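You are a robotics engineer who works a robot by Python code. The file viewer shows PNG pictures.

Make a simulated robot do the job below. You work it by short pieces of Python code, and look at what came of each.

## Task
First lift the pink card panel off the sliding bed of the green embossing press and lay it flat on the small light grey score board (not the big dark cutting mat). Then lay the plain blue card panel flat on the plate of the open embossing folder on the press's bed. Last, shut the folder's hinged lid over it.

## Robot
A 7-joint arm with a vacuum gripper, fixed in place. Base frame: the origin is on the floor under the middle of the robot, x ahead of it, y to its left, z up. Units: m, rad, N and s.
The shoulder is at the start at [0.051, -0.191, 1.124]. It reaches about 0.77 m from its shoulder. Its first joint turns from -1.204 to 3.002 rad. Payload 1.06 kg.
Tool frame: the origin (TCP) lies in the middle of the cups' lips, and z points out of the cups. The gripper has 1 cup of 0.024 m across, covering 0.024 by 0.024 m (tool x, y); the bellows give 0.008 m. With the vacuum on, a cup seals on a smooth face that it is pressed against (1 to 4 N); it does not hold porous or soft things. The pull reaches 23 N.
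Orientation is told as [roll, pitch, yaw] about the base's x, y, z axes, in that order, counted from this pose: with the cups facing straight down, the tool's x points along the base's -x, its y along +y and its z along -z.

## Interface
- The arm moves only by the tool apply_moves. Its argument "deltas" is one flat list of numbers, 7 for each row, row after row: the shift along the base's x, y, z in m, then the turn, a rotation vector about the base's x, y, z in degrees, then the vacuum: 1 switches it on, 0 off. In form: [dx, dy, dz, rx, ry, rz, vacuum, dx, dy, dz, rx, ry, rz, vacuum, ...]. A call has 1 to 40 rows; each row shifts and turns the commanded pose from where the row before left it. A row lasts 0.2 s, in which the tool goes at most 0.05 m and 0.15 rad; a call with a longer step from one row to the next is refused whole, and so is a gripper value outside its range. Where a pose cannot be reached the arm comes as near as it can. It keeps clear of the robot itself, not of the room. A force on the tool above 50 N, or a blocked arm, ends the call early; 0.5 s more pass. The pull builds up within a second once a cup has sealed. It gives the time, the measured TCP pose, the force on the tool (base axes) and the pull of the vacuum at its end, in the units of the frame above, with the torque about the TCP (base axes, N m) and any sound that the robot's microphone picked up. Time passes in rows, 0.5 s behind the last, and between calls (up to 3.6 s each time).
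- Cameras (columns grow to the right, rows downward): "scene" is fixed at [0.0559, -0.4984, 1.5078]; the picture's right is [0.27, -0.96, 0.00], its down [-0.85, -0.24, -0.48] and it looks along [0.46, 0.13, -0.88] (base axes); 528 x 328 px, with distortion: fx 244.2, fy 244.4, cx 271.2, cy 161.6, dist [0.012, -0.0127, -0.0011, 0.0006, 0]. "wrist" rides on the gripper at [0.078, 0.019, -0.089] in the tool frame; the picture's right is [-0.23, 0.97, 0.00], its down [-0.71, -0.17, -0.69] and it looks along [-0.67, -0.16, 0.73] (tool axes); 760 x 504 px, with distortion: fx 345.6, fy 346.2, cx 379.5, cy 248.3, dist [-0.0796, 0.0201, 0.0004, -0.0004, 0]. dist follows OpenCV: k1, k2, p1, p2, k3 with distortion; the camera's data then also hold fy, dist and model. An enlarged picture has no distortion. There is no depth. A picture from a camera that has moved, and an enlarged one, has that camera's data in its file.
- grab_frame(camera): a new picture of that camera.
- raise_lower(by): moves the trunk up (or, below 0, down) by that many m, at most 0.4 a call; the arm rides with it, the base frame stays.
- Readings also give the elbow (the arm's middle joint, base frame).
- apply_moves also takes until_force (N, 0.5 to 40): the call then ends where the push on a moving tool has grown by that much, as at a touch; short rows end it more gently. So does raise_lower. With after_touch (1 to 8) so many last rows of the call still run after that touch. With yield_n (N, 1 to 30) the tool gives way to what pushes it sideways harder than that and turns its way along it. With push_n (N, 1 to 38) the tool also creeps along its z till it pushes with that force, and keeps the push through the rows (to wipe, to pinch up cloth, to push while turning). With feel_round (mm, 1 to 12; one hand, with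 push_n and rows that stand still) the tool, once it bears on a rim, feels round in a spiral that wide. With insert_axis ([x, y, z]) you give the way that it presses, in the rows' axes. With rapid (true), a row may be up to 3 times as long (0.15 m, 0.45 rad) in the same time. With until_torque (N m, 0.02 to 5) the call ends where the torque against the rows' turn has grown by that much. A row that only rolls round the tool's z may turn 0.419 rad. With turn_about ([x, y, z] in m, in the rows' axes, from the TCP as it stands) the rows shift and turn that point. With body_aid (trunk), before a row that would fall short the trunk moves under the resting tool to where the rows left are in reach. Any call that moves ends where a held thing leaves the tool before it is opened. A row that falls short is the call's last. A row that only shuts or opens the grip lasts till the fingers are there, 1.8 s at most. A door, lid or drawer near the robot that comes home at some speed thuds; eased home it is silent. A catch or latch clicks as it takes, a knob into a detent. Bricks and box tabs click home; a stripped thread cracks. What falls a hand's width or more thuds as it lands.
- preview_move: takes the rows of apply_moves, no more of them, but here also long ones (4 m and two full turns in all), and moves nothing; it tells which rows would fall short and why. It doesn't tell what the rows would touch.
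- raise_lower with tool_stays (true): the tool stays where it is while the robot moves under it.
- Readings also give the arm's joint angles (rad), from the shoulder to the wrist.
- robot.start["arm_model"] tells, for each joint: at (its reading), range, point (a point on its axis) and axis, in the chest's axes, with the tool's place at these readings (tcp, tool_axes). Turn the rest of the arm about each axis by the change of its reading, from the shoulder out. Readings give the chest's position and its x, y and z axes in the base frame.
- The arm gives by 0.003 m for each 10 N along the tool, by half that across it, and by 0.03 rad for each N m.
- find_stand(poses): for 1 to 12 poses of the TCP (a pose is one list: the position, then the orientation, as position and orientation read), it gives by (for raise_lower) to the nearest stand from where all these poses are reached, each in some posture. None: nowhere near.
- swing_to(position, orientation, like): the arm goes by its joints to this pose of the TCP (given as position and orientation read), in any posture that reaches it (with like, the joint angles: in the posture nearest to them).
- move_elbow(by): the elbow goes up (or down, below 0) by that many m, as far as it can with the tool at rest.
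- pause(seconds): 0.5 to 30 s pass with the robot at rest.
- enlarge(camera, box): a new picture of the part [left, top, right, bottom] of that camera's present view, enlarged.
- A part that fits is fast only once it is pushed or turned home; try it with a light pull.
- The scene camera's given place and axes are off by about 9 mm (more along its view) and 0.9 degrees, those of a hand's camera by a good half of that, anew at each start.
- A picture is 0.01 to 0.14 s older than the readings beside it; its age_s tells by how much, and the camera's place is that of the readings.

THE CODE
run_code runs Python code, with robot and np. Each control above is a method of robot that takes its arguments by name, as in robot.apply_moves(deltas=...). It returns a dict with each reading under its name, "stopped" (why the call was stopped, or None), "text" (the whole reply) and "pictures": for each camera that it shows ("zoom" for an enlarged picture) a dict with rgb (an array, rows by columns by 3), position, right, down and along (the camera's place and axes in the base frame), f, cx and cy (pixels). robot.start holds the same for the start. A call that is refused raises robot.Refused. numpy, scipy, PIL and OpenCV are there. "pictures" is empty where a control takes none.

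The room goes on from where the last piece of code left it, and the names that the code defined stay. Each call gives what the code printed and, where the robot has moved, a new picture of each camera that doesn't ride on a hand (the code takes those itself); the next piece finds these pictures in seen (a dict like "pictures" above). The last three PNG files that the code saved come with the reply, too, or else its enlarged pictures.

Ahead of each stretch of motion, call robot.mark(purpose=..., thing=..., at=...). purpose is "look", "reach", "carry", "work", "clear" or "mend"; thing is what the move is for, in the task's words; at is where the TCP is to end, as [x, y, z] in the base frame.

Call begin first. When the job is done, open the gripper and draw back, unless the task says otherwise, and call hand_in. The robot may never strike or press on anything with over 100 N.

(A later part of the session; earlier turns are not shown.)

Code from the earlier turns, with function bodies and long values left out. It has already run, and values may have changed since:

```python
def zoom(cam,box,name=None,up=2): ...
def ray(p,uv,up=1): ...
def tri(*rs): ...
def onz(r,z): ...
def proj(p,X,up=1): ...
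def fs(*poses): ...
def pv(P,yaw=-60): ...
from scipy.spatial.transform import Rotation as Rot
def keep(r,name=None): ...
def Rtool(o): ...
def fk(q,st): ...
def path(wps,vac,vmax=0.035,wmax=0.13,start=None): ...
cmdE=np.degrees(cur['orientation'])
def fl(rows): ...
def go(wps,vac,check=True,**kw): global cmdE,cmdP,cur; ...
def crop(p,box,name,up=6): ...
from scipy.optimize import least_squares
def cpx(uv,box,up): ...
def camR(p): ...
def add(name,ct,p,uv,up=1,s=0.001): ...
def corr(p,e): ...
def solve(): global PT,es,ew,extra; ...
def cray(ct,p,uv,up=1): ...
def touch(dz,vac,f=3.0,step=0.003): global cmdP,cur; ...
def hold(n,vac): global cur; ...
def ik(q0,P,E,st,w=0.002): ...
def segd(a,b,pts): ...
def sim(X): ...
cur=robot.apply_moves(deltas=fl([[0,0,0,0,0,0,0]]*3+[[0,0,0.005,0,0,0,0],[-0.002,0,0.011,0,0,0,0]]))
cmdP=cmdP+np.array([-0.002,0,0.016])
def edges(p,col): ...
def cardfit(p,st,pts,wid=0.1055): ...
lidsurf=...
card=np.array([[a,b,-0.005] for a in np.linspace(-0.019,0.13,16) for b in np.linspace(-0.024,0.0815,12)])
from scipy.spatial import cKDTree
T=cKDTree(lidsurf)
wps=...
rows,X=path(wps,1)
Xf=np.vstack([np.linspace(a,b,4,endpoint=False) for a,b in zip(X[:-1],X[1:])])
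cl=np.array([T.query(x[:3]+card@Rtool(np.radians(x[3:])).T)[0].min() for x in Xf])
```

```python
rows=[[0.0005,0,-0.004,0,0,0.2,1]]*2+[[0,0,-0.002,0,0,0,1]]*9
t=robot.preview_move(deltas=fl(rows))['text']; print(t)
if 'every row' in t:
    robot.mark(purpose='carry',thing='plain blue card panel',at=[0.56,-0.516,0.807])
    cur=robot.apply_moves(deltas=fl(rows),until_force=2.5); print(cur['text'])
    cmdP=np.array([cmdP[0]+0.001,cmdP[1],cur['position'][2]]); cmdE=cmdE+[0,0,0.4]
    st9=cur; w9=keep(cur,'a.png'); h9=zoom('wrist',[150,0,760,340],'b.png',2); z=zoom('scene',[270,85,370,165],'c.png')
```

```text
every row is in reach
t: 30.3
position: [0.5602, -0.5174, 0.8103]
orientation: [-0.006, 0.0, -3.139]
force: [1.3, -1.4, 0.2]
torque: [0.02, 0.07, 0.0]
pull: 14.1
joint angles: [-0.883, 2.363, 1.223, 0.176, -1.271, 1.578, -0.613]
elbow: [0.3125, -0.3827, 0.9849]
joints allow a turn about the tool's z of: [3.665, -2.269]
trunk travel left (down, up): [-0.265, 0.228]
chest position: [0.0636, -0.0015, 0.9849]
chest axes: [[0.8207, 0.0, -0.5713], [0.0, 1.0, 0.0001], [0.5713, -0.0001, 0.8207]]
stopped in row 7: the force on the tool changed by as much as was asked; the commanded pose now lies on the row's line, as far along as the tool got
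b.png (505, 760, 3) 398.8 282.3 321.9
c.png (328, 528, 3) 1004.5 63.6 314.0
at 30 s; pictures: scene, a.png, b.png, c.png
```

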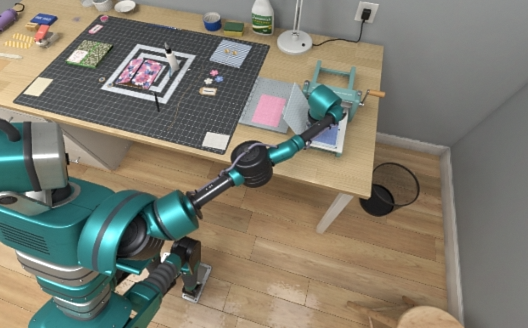

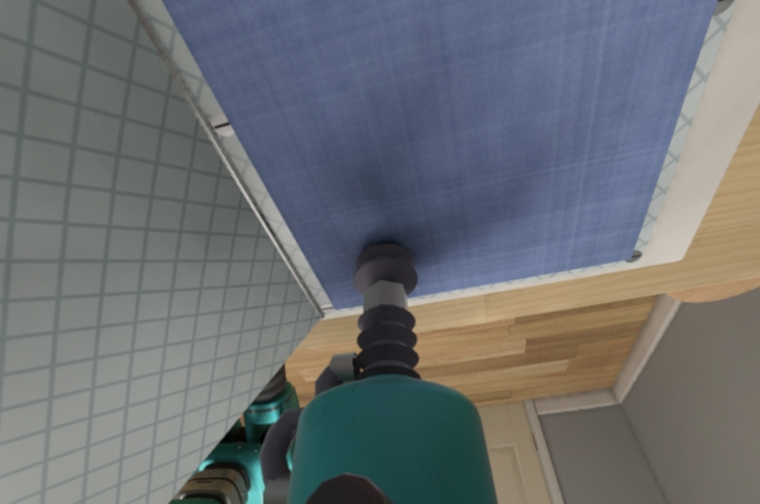

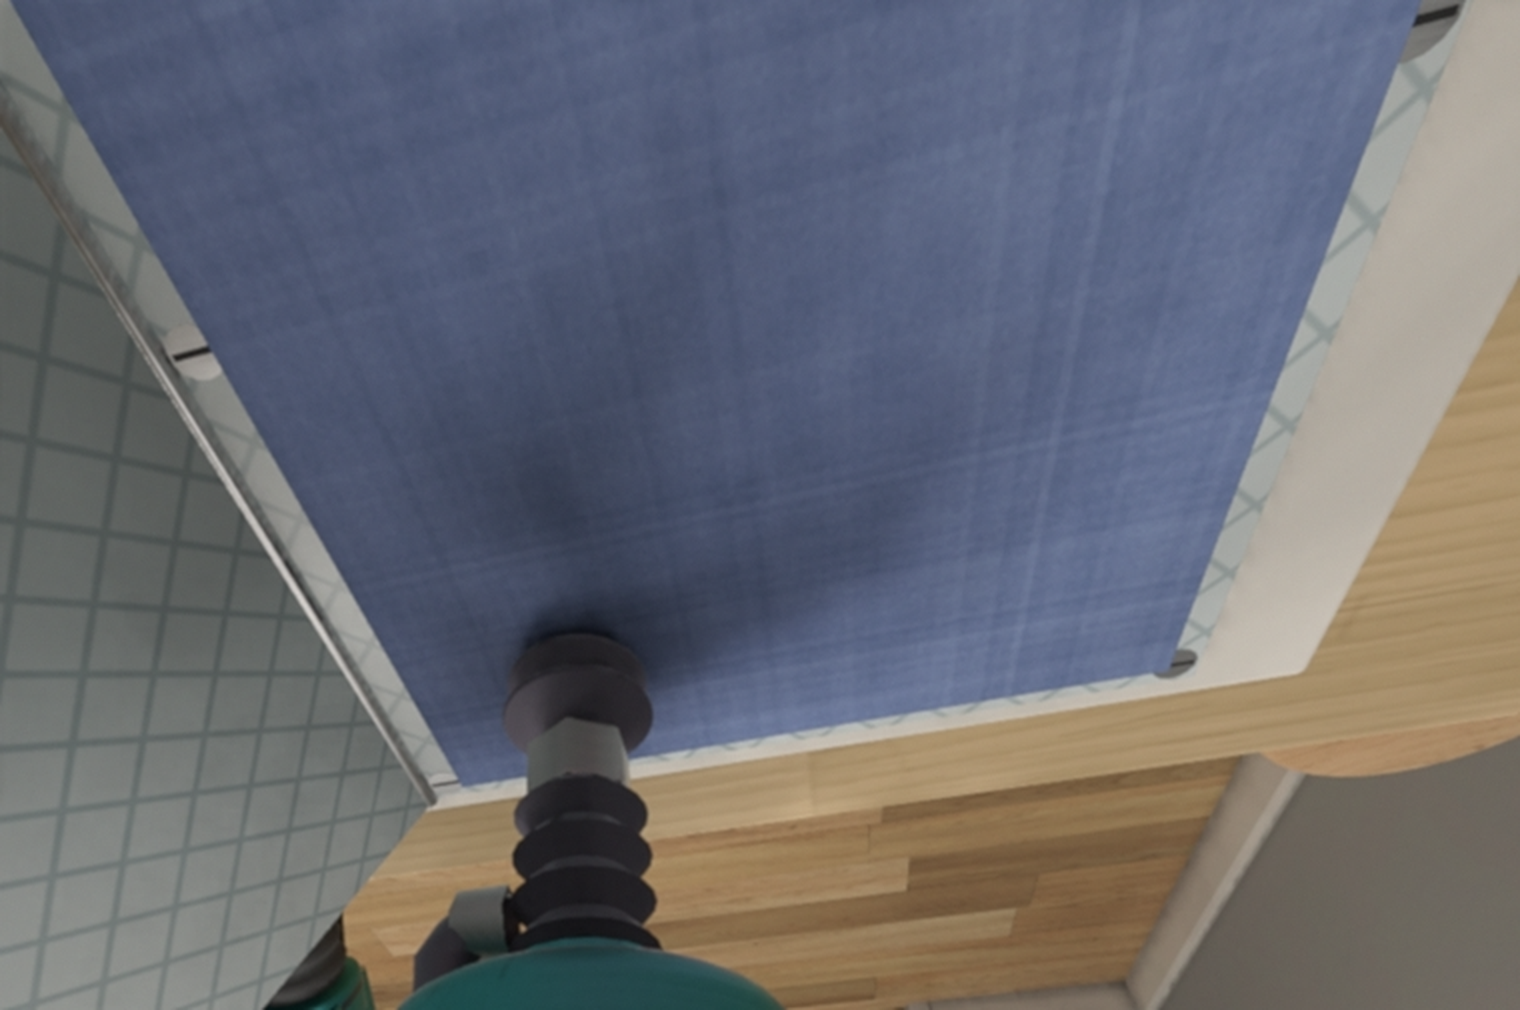

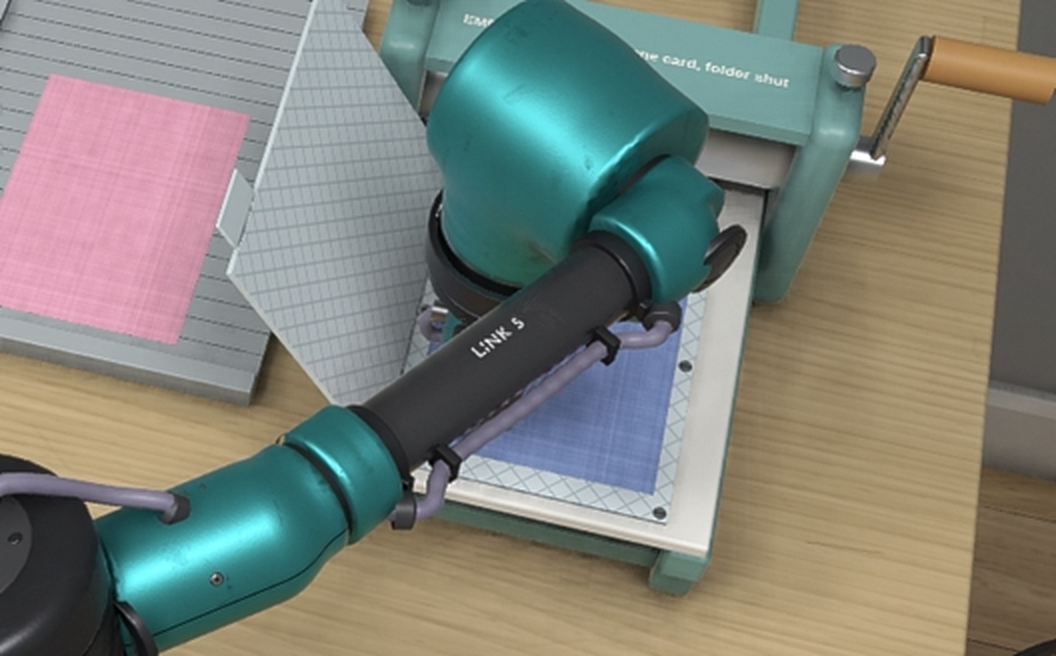

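```python
print('NR',*tri(cray('w',h9,(1169,671),2),cray('s',z,(653,494),2)),'target',PT['pNR'])
robot.mark(purpose='clear',thing='plain blue card panel',at=[0.56,-0.517,0.81])
hold(2,0)
w10=keep(cur,'a.png'); h10=zoom('wrist',[150,0,760,340],'b.png',2); z=zoom('scene',[270,85,370,165],'c.png')
```

```text
NR [ 0.5431 -0.5978  0.8157] [0.0007, 0.0007] target [ 0.5415 -0.5975  0.8109]
t: 31.3
position: [0.5602, -0.5173, 0.8104]
orientation: [-0.006, 0.0, -3.139]
force: [-0.3, -0.1, -0.1]
mean force: [0.67, -0.5, -0.13]
torque: [0.02, 0.0, -0.01]
pull: 0.0
joint angles: [-0.883, 2.365, 1.223, 0.173, -1.271, 1.58, -0.614]
elbow: [0.316, -0.3851, 0.9836]
joints allow a turn about the tool's z of: [3.665, -2.269]
trunk travel left (down, up): [-0.265, 0.228]
chest position: [0.0635, -0.0014, 0.9849]
chest axes: [[0.8208, 0.0, -0.5712], [0.0, 1.0, 0.0], [0.5712, 0.0, 0.8208]]
b.png (505, 760, 3) 398.8 282.3 321.9
c.png (328, 528, 3) 1004.5 63.6 314.0
at 31 s; pictures: scene, a.png, b.png, c.png
```

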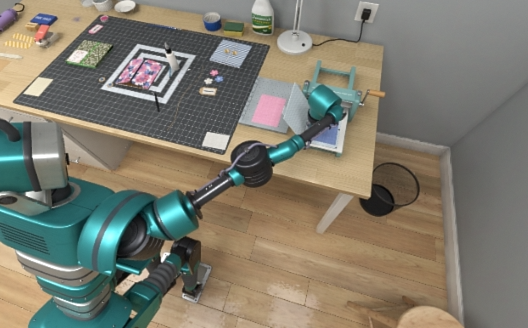

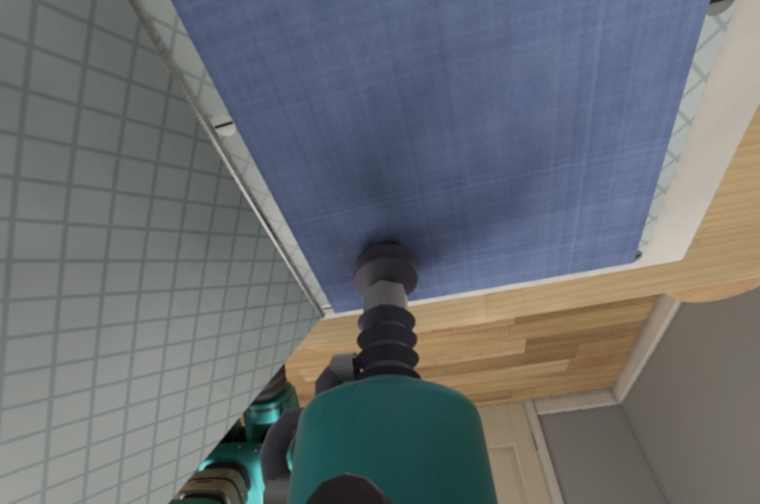

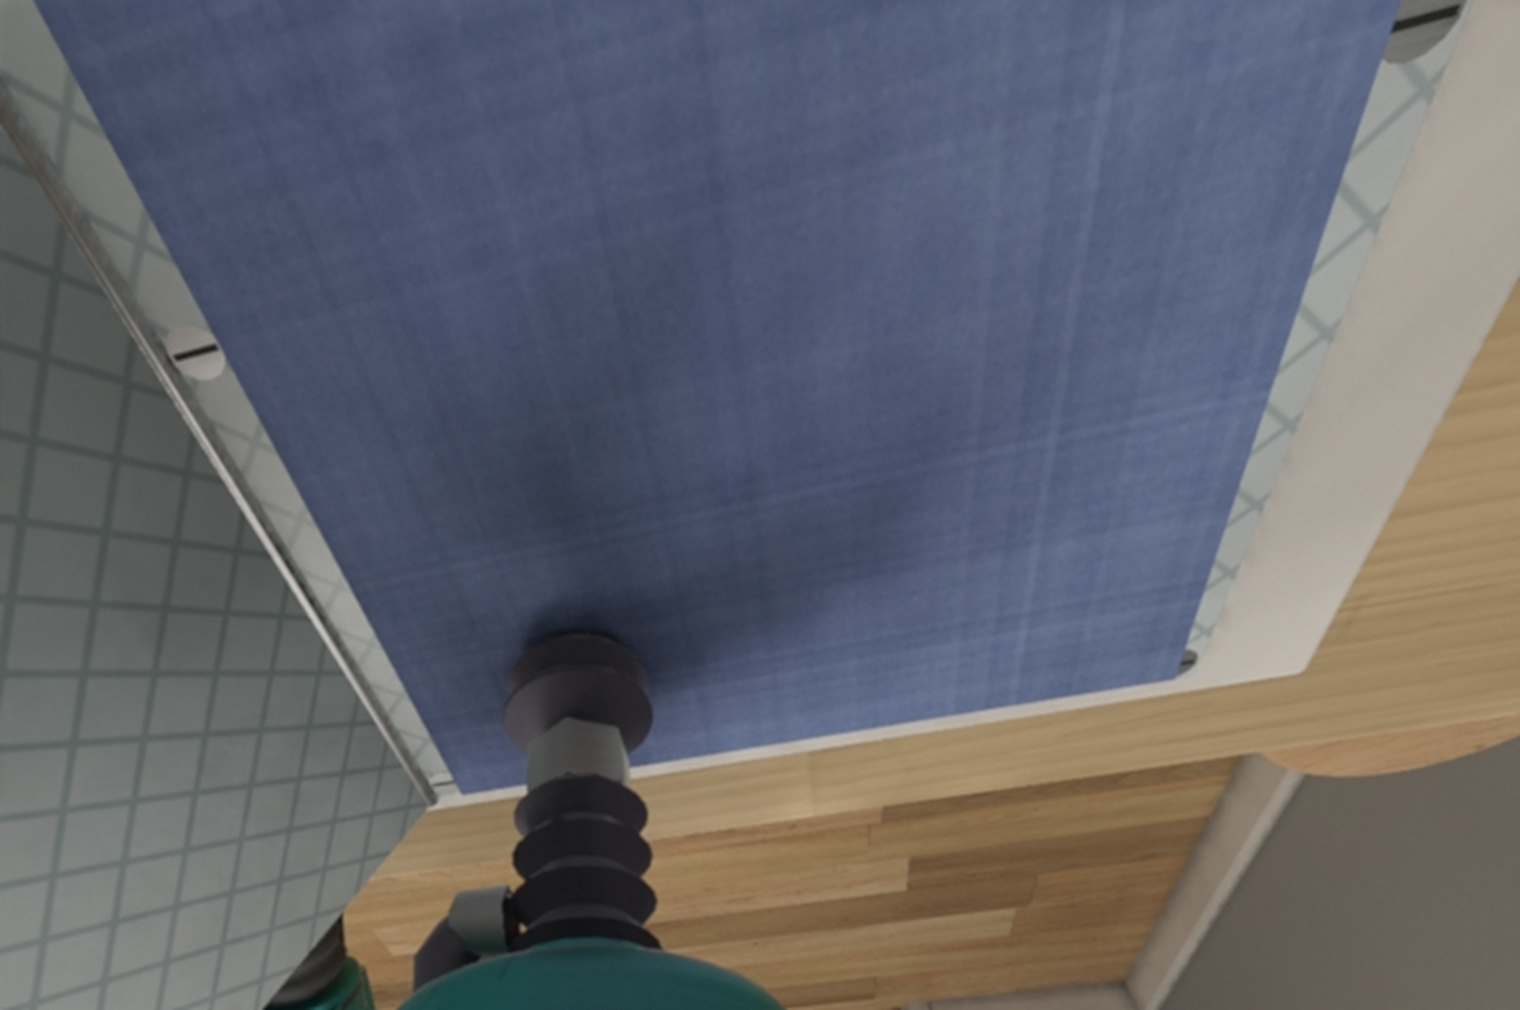

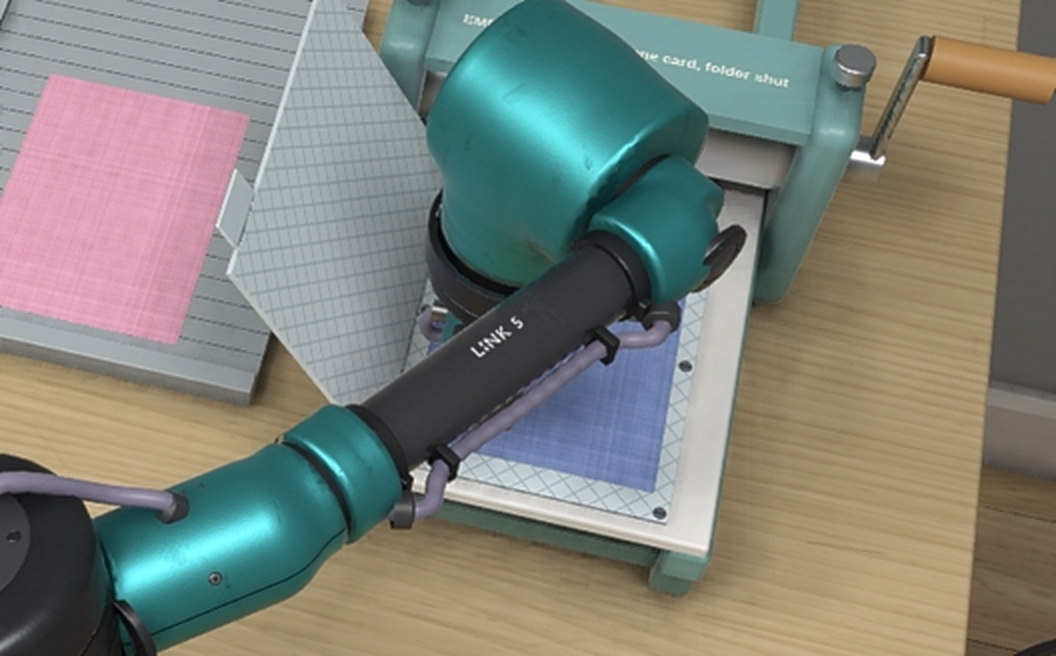

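```python
xb2=cardfit(h10,cur,[(460,795),(1176,678),(36,0),(1400,0)])
xb1=cardfit(h9,st9,[(463,786),(1169,671),(14,0),(1420,0)])
R=Rot.from_rotvec(xb2[3:6]).as_matrix()
for m in ([0.007,0.024,0],[0.019,0.024,0],[0.031,0.024,0],[0.148,0,0],[0.148,0.105,0],[0,0.105,0]): print(m,xb2[:3]+R@m)
zz=zoom('wrist',[320,215,450,315],'a.png',2)
```

```text
corner [-0.0174 -0.0244 -0.0072] rot deg [-0.2385 -3.0762 -0.1835] 1.0734974069392673e-22
corner [-0.018  -0.0243 -0.005 ] rot deg [-0.5138 -0.2191 -0.3246] 8.638808606509421e-31
[0.007, 0.024, 0] [-0.0103 -0.0005 -0.007 ]
[0.019, 0.024, 0] [ 0.0017 -0.0005 -0.0063]
[0.031, 0.024, 0] [ 0.0136 -0.0005 -0.0057]
[0.148, 0, 0] [ 0.1304 -0.0249  0.0007]
[0.148, 0.105, 0] [0.1307 0.0801 0.0003]
[0, 0.105, 0] [-0.017   0.0806 -0.0077]
a.png (505, 760, 3) 1738.1 352.0 167.8
at 31 s; pictures: a.png
```

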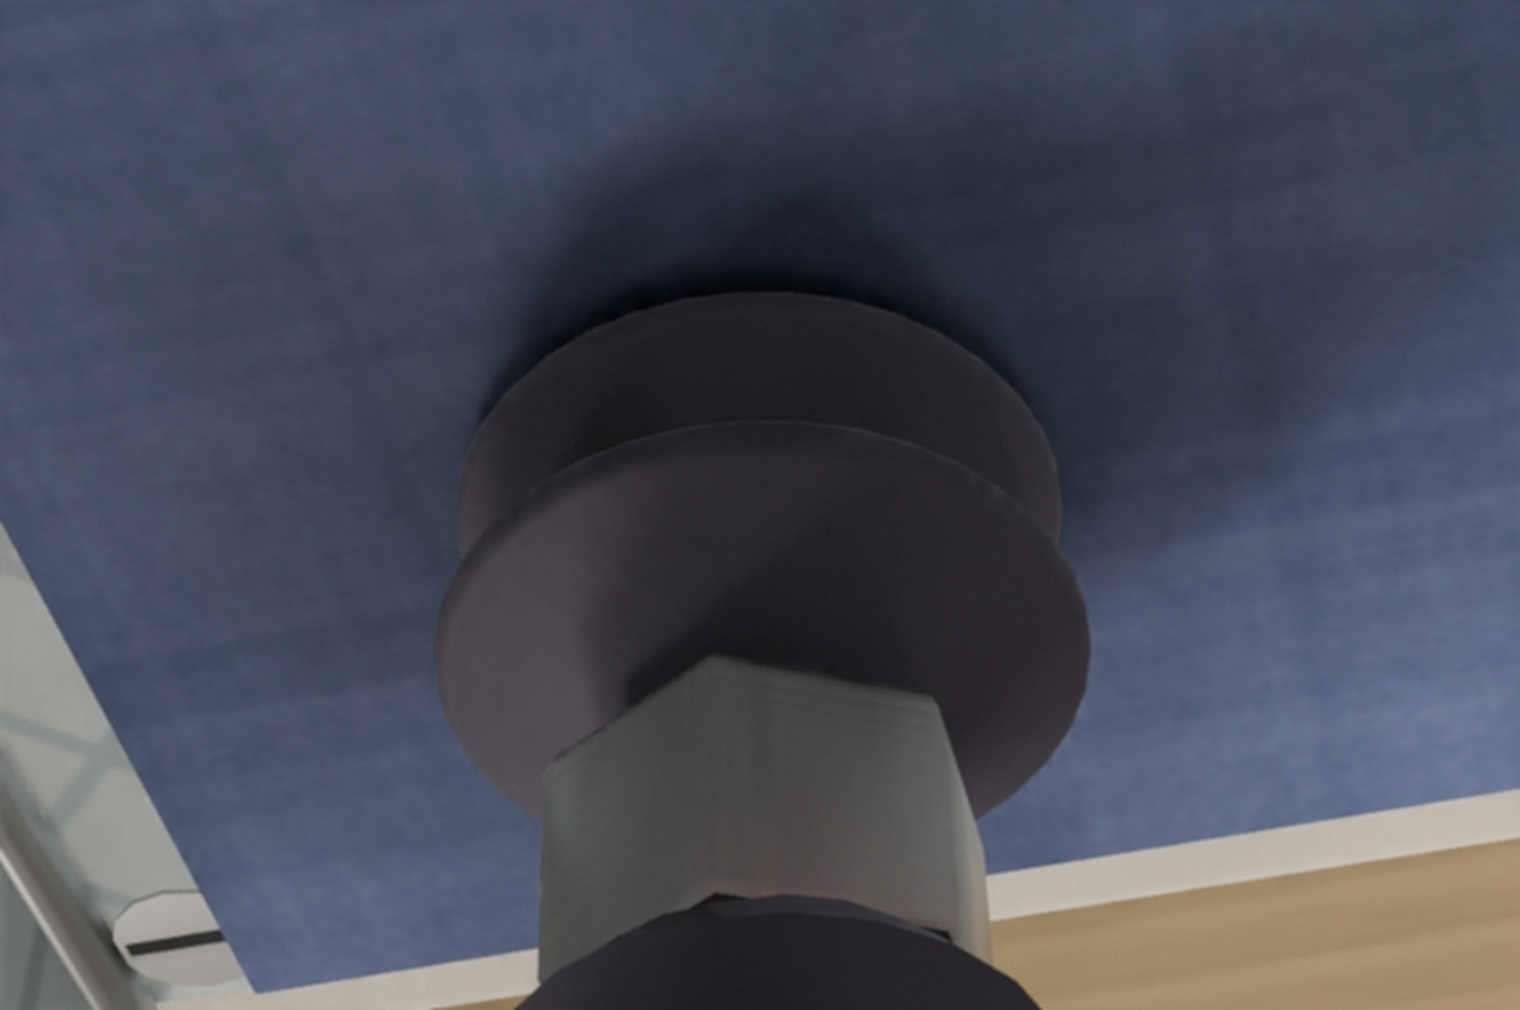

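```python
robot.mark(purpose='mend',thing='plain blue card panel',at=[0.548,-0.516,0.835])
go([([0.548,-0.516,0.835],[0,0,-179.9])],0,vmax=0.005)
st11=cur; w11=keep(cur,'a.png'); h11=zoom('wrist',[150,0,760,380],'b.png',2); z=zoom('scene',[270,85,370,165],'c.png')
```

```text
t: 33.0
position: [0.5473, -0.5173, 0.8352]
orientation: [-0.004, 0.0, -3.139]
force: [0.2, 0.7, -0.2]
torque: [0.01, 0.01, 0.02]
pull: 0.0
joint angles: [-0.771, 2.251, 1.194, 0.396, -1.311, 1.597, -0.515]
elbow: [0.2894, -0.4089, 1.0026]
joints allow a turn about the tool's z of: [3.491, -2.443]
trunk travel left (down, up): [-0.265, 0.228]
chest position: [0.0634, -0.0015, 0.9849]
chest axes: [[0.8208, 0.0001, -0.5711], [0.0, 1.0, 0.0001], [0.5711, 0.0, 0.8208]]
b.png (505, 760, 3) 398.8 282.3 321.9
c.png (328, 528, 3) 1004.5 63.6 314.0
at 33 s; pictures: scene, a.png, b.png, c.png
```

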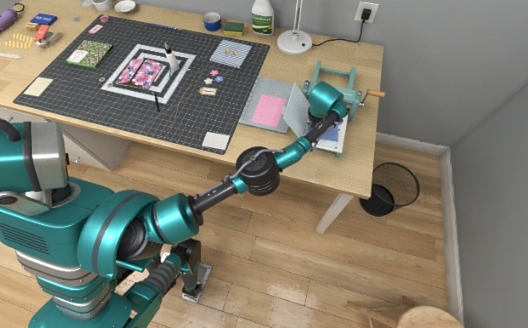

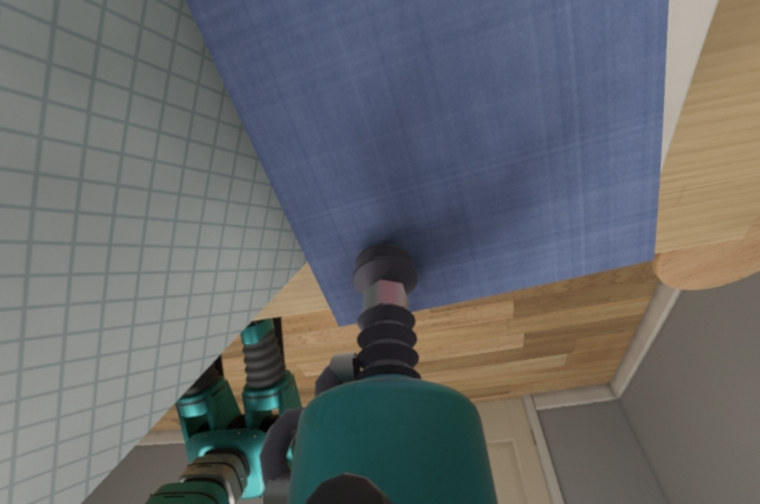

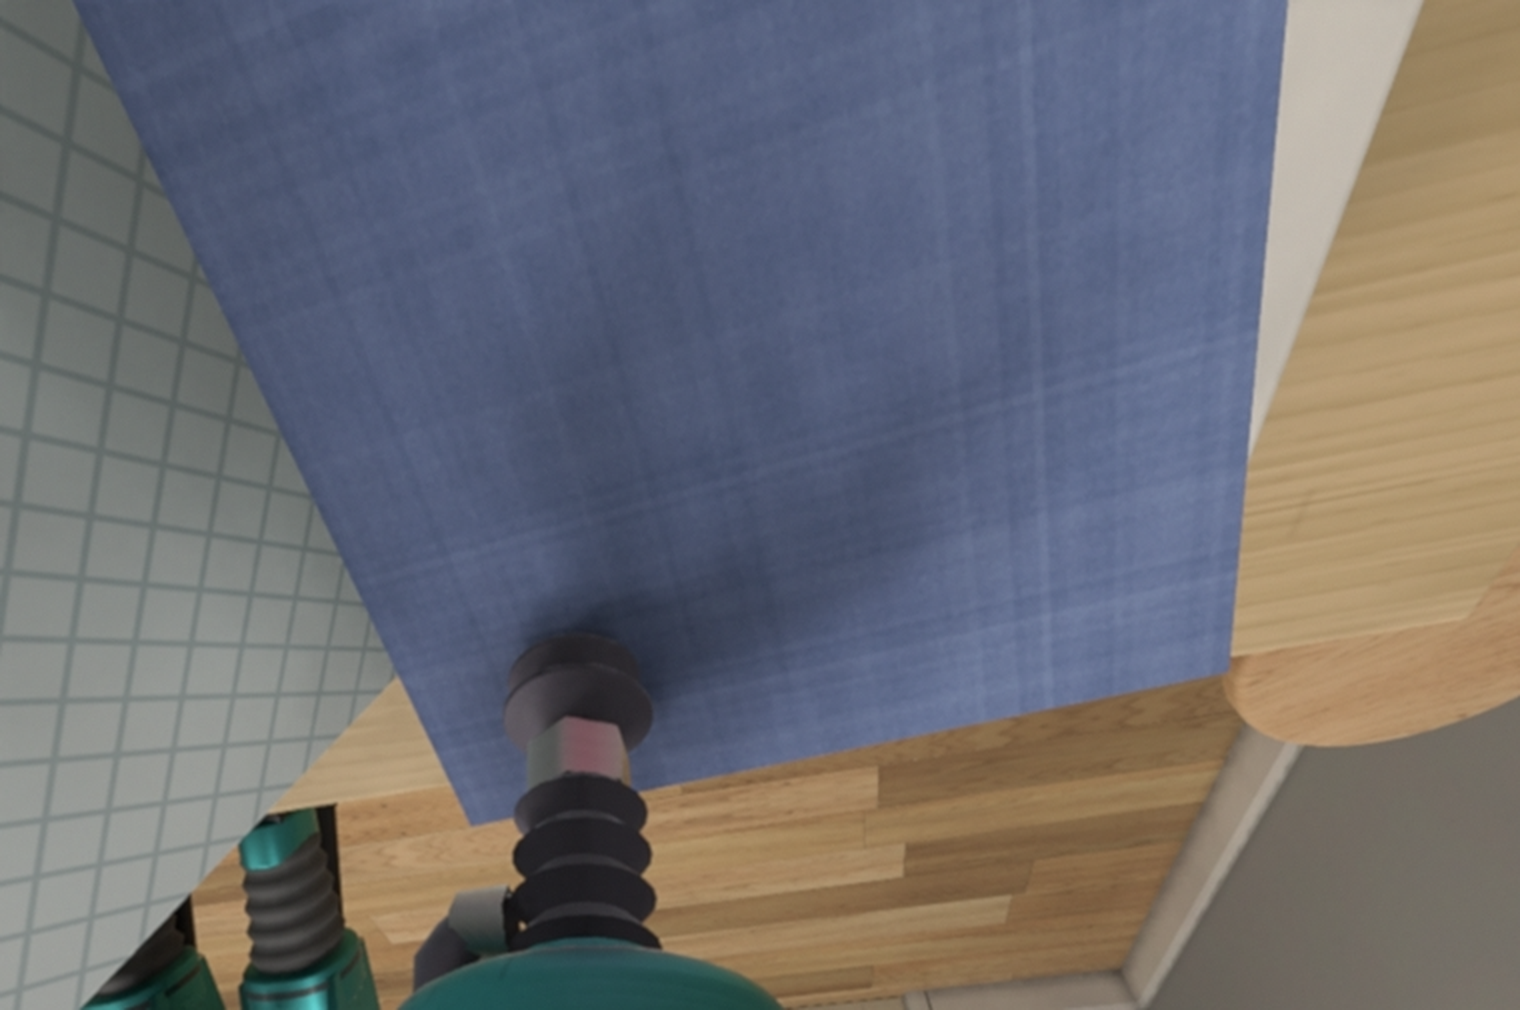

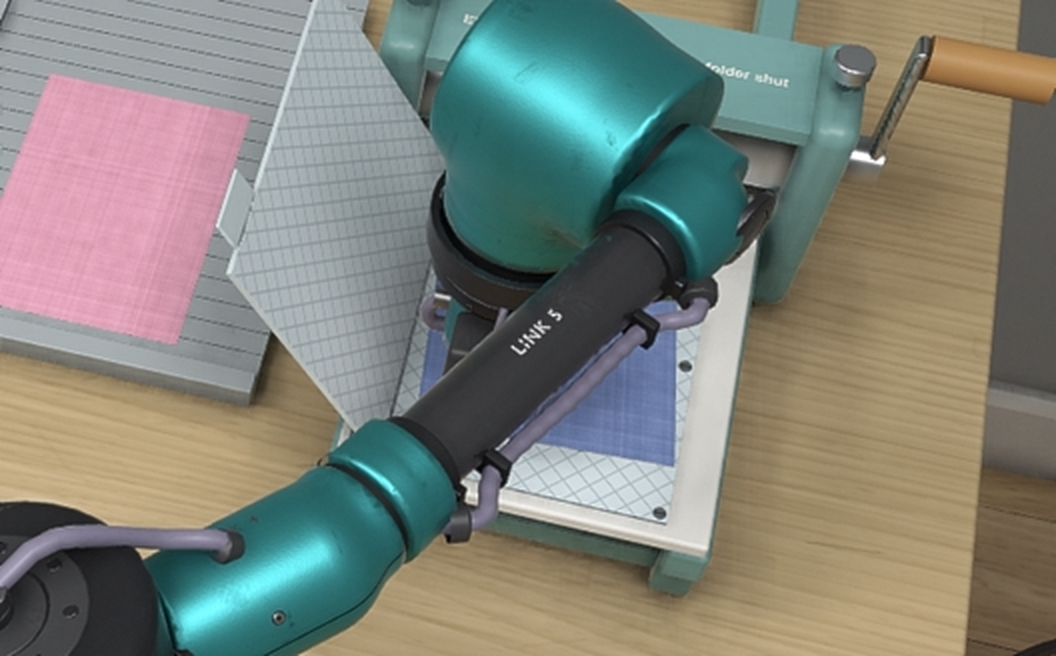

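```python
def report(x,st):
    R=Rot.from_rotvec(x[3:6]).as_matrix(); Rt=Rtool(st['orientation']); Pt=np.array(st['position'])
    for n,m in dict(NL=[0,0,0],NR=[0,0.1055,0],FL=[0.1485,0,0],FR=[0.1485,0.1055,0]).items(): print(n,Pt+Rt@(x[:3]+R@m))
    print('rim in card frame',R.T@(np.array([0.012,0,-0.0054])-x[:3]))
report(xb2,st9)
xb3=cardfit(h11,st11,[(470,826),(1229,671),(75,0),(1288,0)]); report(xb3,st11)
print('NR',*tri(cray('w',h11,(1229,671),2),cray('s',z,(673,466),2)))
```

```text
NL [ 0.5428 -0.4931  0.8177]
NR [ 0.5434 -0.5986  0.8175]
FL [ 0.691  -0.4922  0.8097]
FR [ 0.6917 -0.5977  0.8095]
rim in card frame [0.0294 0.0245 0.0004]
corner [-0.0179 -0.0235 -0.0129] rot deg [ -0.0869 -14.9615  -3.7366] 2.906186806542269e-20
NL [ 0.5294 -0.4939  0.8482]
NR [ 0.5365 -0.5991  0.847 ]
FL [ 0.6725 -0.4838  0.8099]
FR [ 0.6796 -0.5891  0.8088]
rim in card frame [ 0.0292  0.0254 -0.0002]
NR [ 0.5365 -0.5989  0.847 ] [0.0002, 0.0002]
at 33 s; pictures: none, as the robot has not moved
```

```python
robot.mark(purpose='mend',thing='plain blue card panel',at=[0.505,-0.467,0.814])
E=[0,0,-179.9]
wps=[([0.548,-0.509,0.816],E),([0.535,-0.502,0.814],E),([0.522,-0.4955,0.814],E),([0.5145,-0.485,0.814],E),([0.505,-0.467,0.814],E)]
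rows,X=path(wps,0,vmax=0.005)
print(len(rows),np.linalg.norm(X[:,:2]-[0.5315,-0.483],axis=1).min())
go(wps,0,vmax=0.005,until_force=4)
st12=cur; w12=keep(cur,'a.png'); h12=zoom('wrist',[200,0,760,380],'b.png',2); z=zoom('scene',[270,85,370,165],'c.png')
```

```text
18 0.015595972840619563
t: 37.3
position: [0.5047, -0.4673, 0.8135]
orientation: [-0.004, 0.0, -3.139]
force: [-0.1, 0.2, 0.0]
torque: [-0.01, -0.01, 0.0]
pull: 0.0
joint angles: [-0.656, 1.993, 1.148, 1.026, -1.388, 1.513, -0.155]
elbow: [0.2228, -0.4569, 1.008]
joints allow a turn about the tool's z of: [3.142, -2.793]
trunk travel left (down, up): [-0.265, 0.228]
chest position: [0.0635, -0.0014, 0.9849]
chest axes: [[0.8208, 0.0, -0.5712], [0.0, 1.0, 0.0], [0.5712, 0.0, 0.8208]]
b.png (505, 760, 3) 423.3 245.0 330.4
c.png (328, 528, 3) 1004.5 63.6 314.0
at 37 s; pictures: scene, a.png, b.png, c.png
```

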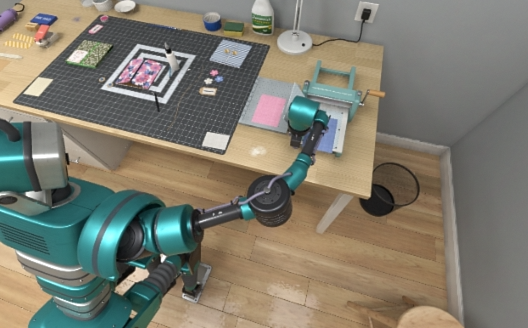

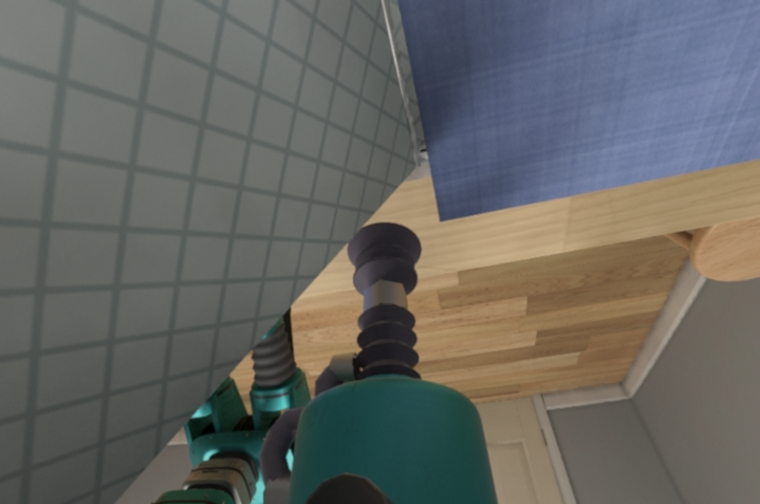

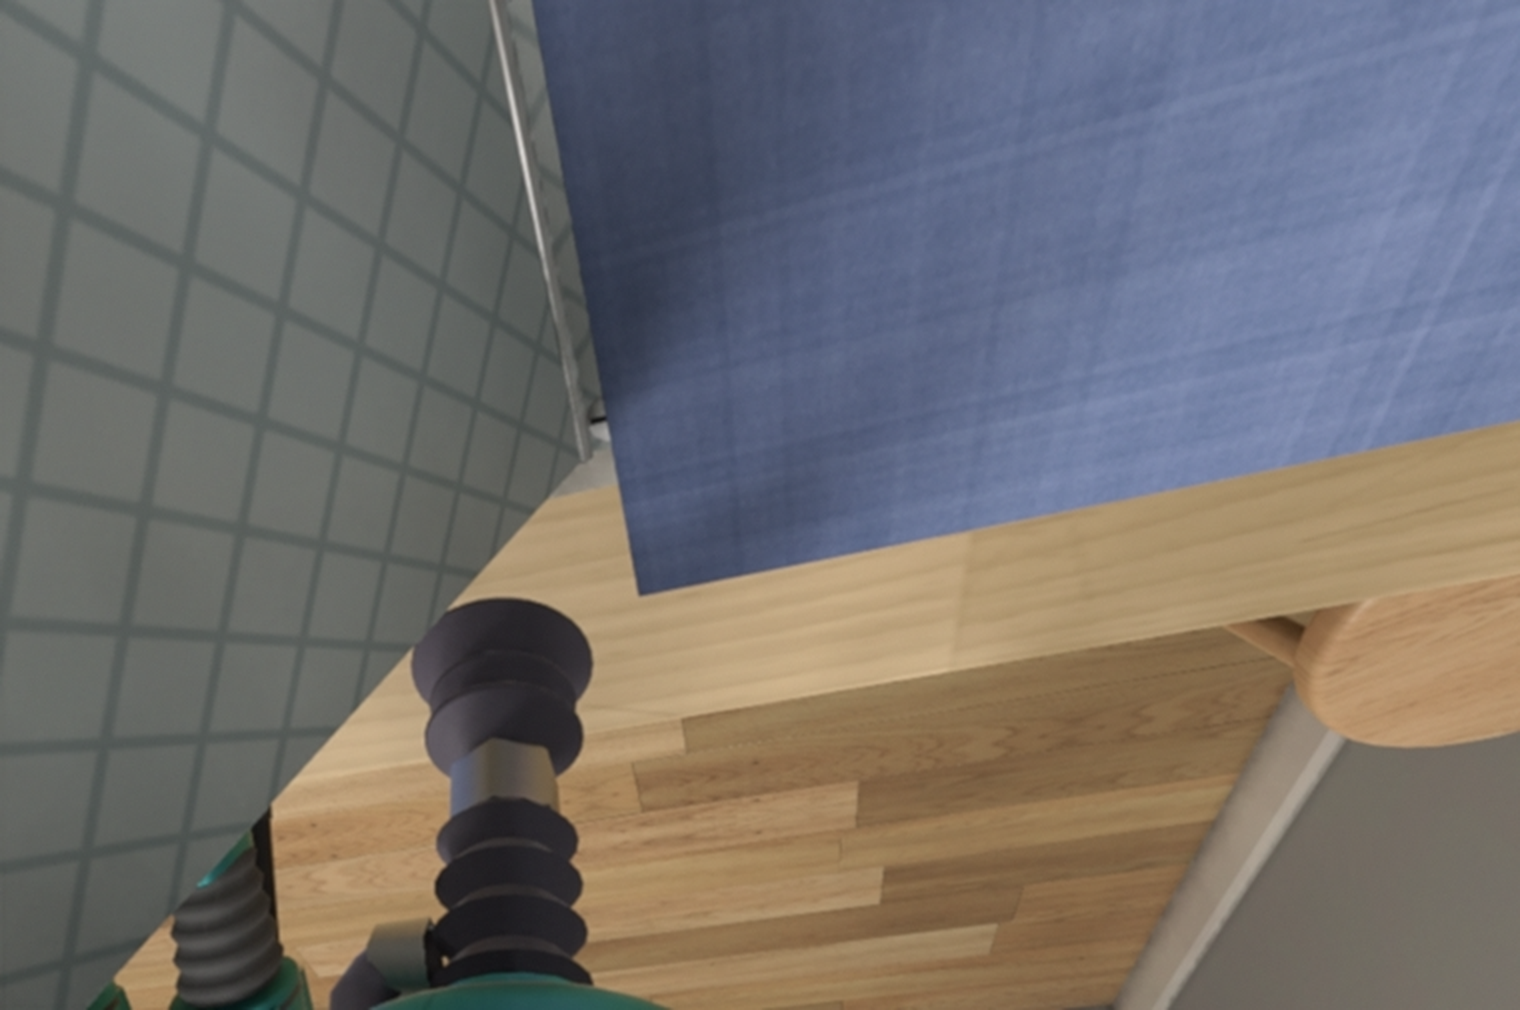

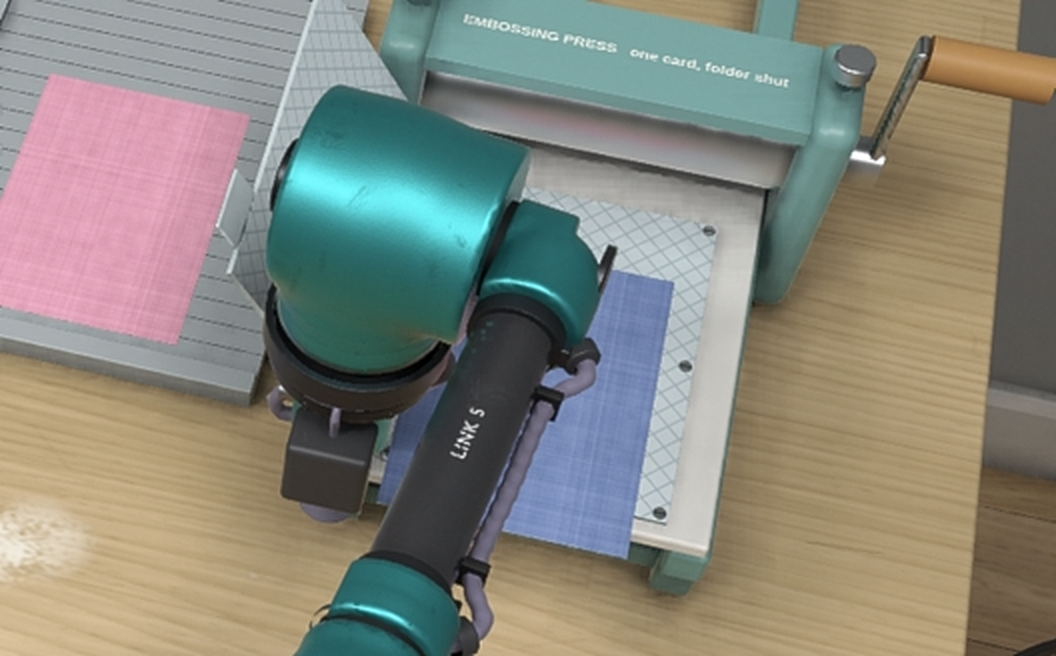

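```python
ZP=0.8108
NL=onz(cray('w',h12,(639,596),2),ZP); Lp=onz(cray('w',h12,(531,0),2),ZP); Np_=onz(cray('w',h12,(1519,421),2),ZP)
print(NL,Lp,Np_,np.degrees(np.arctan2(*(Lp-NL)[1::-1])),np.degrees(np.arctan2(*(Np_-NL)[1::-1])),'hinge end',onz(cray('w',h12,(586,460),2),0.811))
print('scene NR',onz(cray('s',z,(628,559),2),ZP),'FR',onz(cray('s',z,(674,282),2),ZP),'NL',onz(cray('s',z,(378,502),2),ZP))
print('screws',onz(cray('s',z,(659,513),2),ZP),onz(cray('s',z,(709,231),2),ZP),PT['sNR'],PT['sFR'])
print('target',PT['pNL'],PT['pNR'],PT['pFR'])
for tx,ty in [(0.562,-0.513),(0.565,-0.513),(0.568,-0.513),(0.571,-0.513),(0.568,-0.511)]:
    print(tx,ty,robot.preview_move(deltas=[0.03,-0.04,0,0,0,0,0, tx-0.535,ty+0.507,0.003,0,0,0,0, 0,0,-0.008,0,0,0,0])['text'])
```

```text
[ 0.5113 -0.4865  0.8108] [ 0.5766 -0.4856  0.8108] [ 0.5122 -0.5871  0.8108] 0.779053159424177 -89.48077205848735 hinge end [ 0.5334 -0.483   0.811 ]
scene NR [ 0.5117 -0.5925  0.8108] FR [ 0.6604 -0.5901  0.8108] NL [ 0.5108 -0.4871  0.8108]
screws [ 0.5374 -0.6015  0.8108] [ 0.6938 -0.6012  0.8108] [ 0.5374 -0.6023  0.8108] [ 0.694  -0.6013  0.8108]
target [ 0.5409 -0.4919  0.8109] [ 0.5415 -0.5975  0.8109] [ 0.6904 -0.5962  0.8108]
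0.562 -0.513 every row is in reach
0.565 -0.513 every row is in reach
0.568 -0.513 every row is in reach
0.571 -0.513 every row is in reach
0.568 -0.511 every row is in reach
at 37 s; pictures: scene
```

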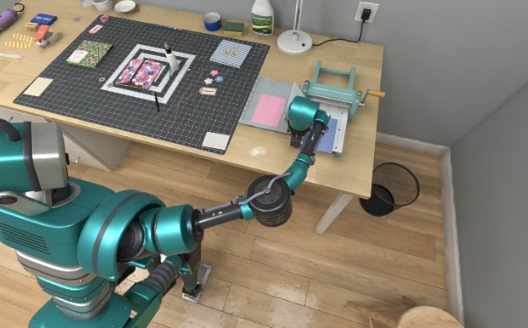

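```python
robot.mark(purpose='mend',thing='plain blue card panel',at=[0.538,-0.506,0.81])
go([([0.508,-0.482,0.824],E),([0.524,-0.502,0.824],E),([0.5385,-0.5058,0.815],E)],0,vmax=0.014)
touch(0.0065,1,2.0,step=0.001)
st13=cur; w13=keep(cur,'a.png'); h13=zoom('wrist',[150,0,760,380],'b.png',2)
```

```text
t: 38.8
position: [0.5385, -0.5058, 0.8142]
orientation: [-0.006, 0.0, -3.139]
force: [0.0, -0.9, 0.1]
torque: [0.0, -0.02, -0.01]
pull: 0.0
joint angles: [-0.752, 2.171, 1.136, 0.595, -1.285, 1.529, -0.41]
elbow: [0.2687, -0.4279, 1.0003]
joints allow a turn about the tool's z of: [3.316, -2.618]
trunk travel left (down, up): [-0.265, 0.228]
chest position: [0.0635, -0.0014, 0.9849]
chest axes: [[0.8208, 0.0, -0.5712], [0.0, 1.0, 0.0], [0.5712, 0.0, 0.8208]]
t: 40.8
position: [0.5382, -0.5068, 0.8091]
orientation: [-0.004, 0.001, -3.139]
force: [-0.1, -0.3, 1.8]
torque: [-0.02, -0.05, 0.01]
pull: 14.1
joint angles: [-0.763, 2.168, 1.134, 0.599, -1.281, 1.515, -0.408]
elbow: [0.2683, -0.4268, 0.9981]
joints allow a turn about the tool's z of: [3.316, -2.618]
trunk travel left (down, up): [-0.265, 0.228]
chest position: [0.0634, -0.0013, 0.9849]
chest axes: [[0.8209, 0.0, -0.5711], [0.0, 1.0, -0.0001], [0.5711, 0.0001, 0.8209]]
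stopped: None
b.png (505, 760, 3) 398.8 282.3 321.9
at 41 s; pictures: scene, a.png, b.png
```

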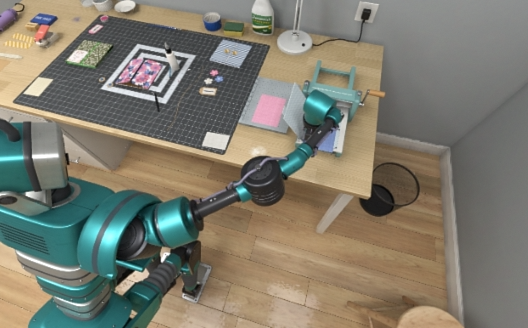

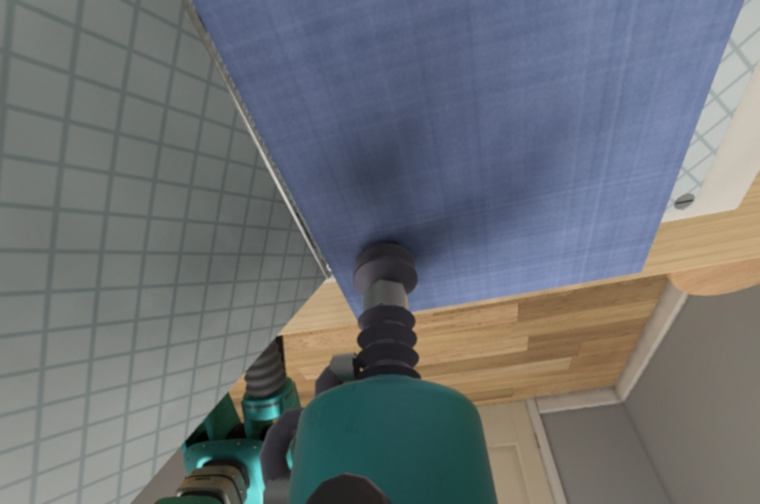

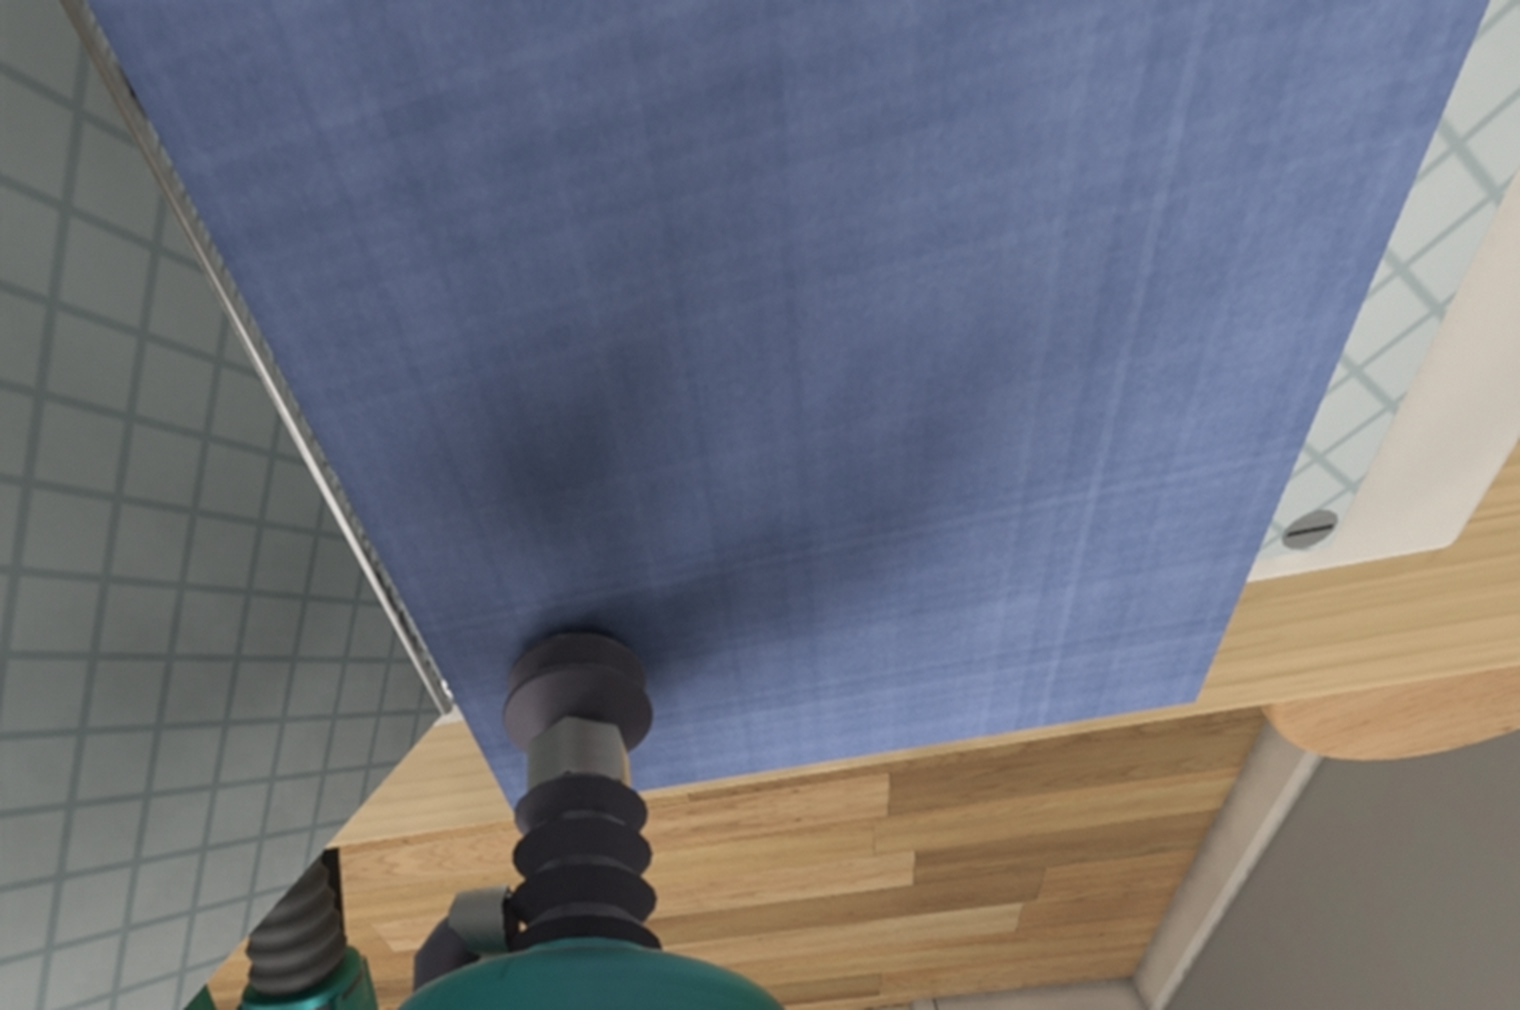

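```python
def cardfit2(p,st,NR,near,left,right,wid=0.1055):
    Rt=Rtool(st['orientation']); Pt=np.array(st['position'])
    def r_(uv):
        o,d=cray('w',p,uv,2); return Rt.T@(o-Pt),Rt.T@d
    def ld(a,u,r):
        n=np.cross(u,r[1]); return (a-r[0])@n/np.linalg.norm(n)
    def f(x):
        R=Rot.from_rotvec(x[3:6]).as_matrix(); a=x[:3]; b=a+R[:,1]*wid
        return [ld(a,R[:,1],r_(uv)) for uv in near+[NR]]+[ld(a,R[:,0],r_(uv)) for uv in left]+[ld(b,R[:,0],r_(uv)) for uv in right+[NR]]
    s=least_squares(f,[-0.02,-0.024,0,0,0,0]); print('corner',s.x[:3],'rot deg',np.degrees(s.x[3:6]),s.cost); return s.x
xb4=cardfit2(h13,st13,(1197,701),[(645,790)],[(93,0),(513,807)],[(1488,0)]); report(xb4,st13)
z=zoom('scene',[270,85,370,165],'c.png'); zz=zoom('wrist',[320,215,450,315],'a.png',1)
```

```text
corner [-0.0271 -0.0192 -0.0063] rot deg [-0.1135 -0.3377 -0.6676] 6.597933346914592e-29
NL [ 0.511  -0.4877  0.8154]
NR [ 0.5125 -0.5932  0.8152]
FL [ 0.6595 -0.4856  0.8147]
FR [ 0.661  -0.5911  0.8145]
rim in card frame [0.0389 0.0196 0.0007]
c.png (328, 528, 3) 1004.5 63.6 314.0
a.png (505, 760, 3) 1738.1 352.0 167.8
at 41 s; pictures: c.png, a.png
```

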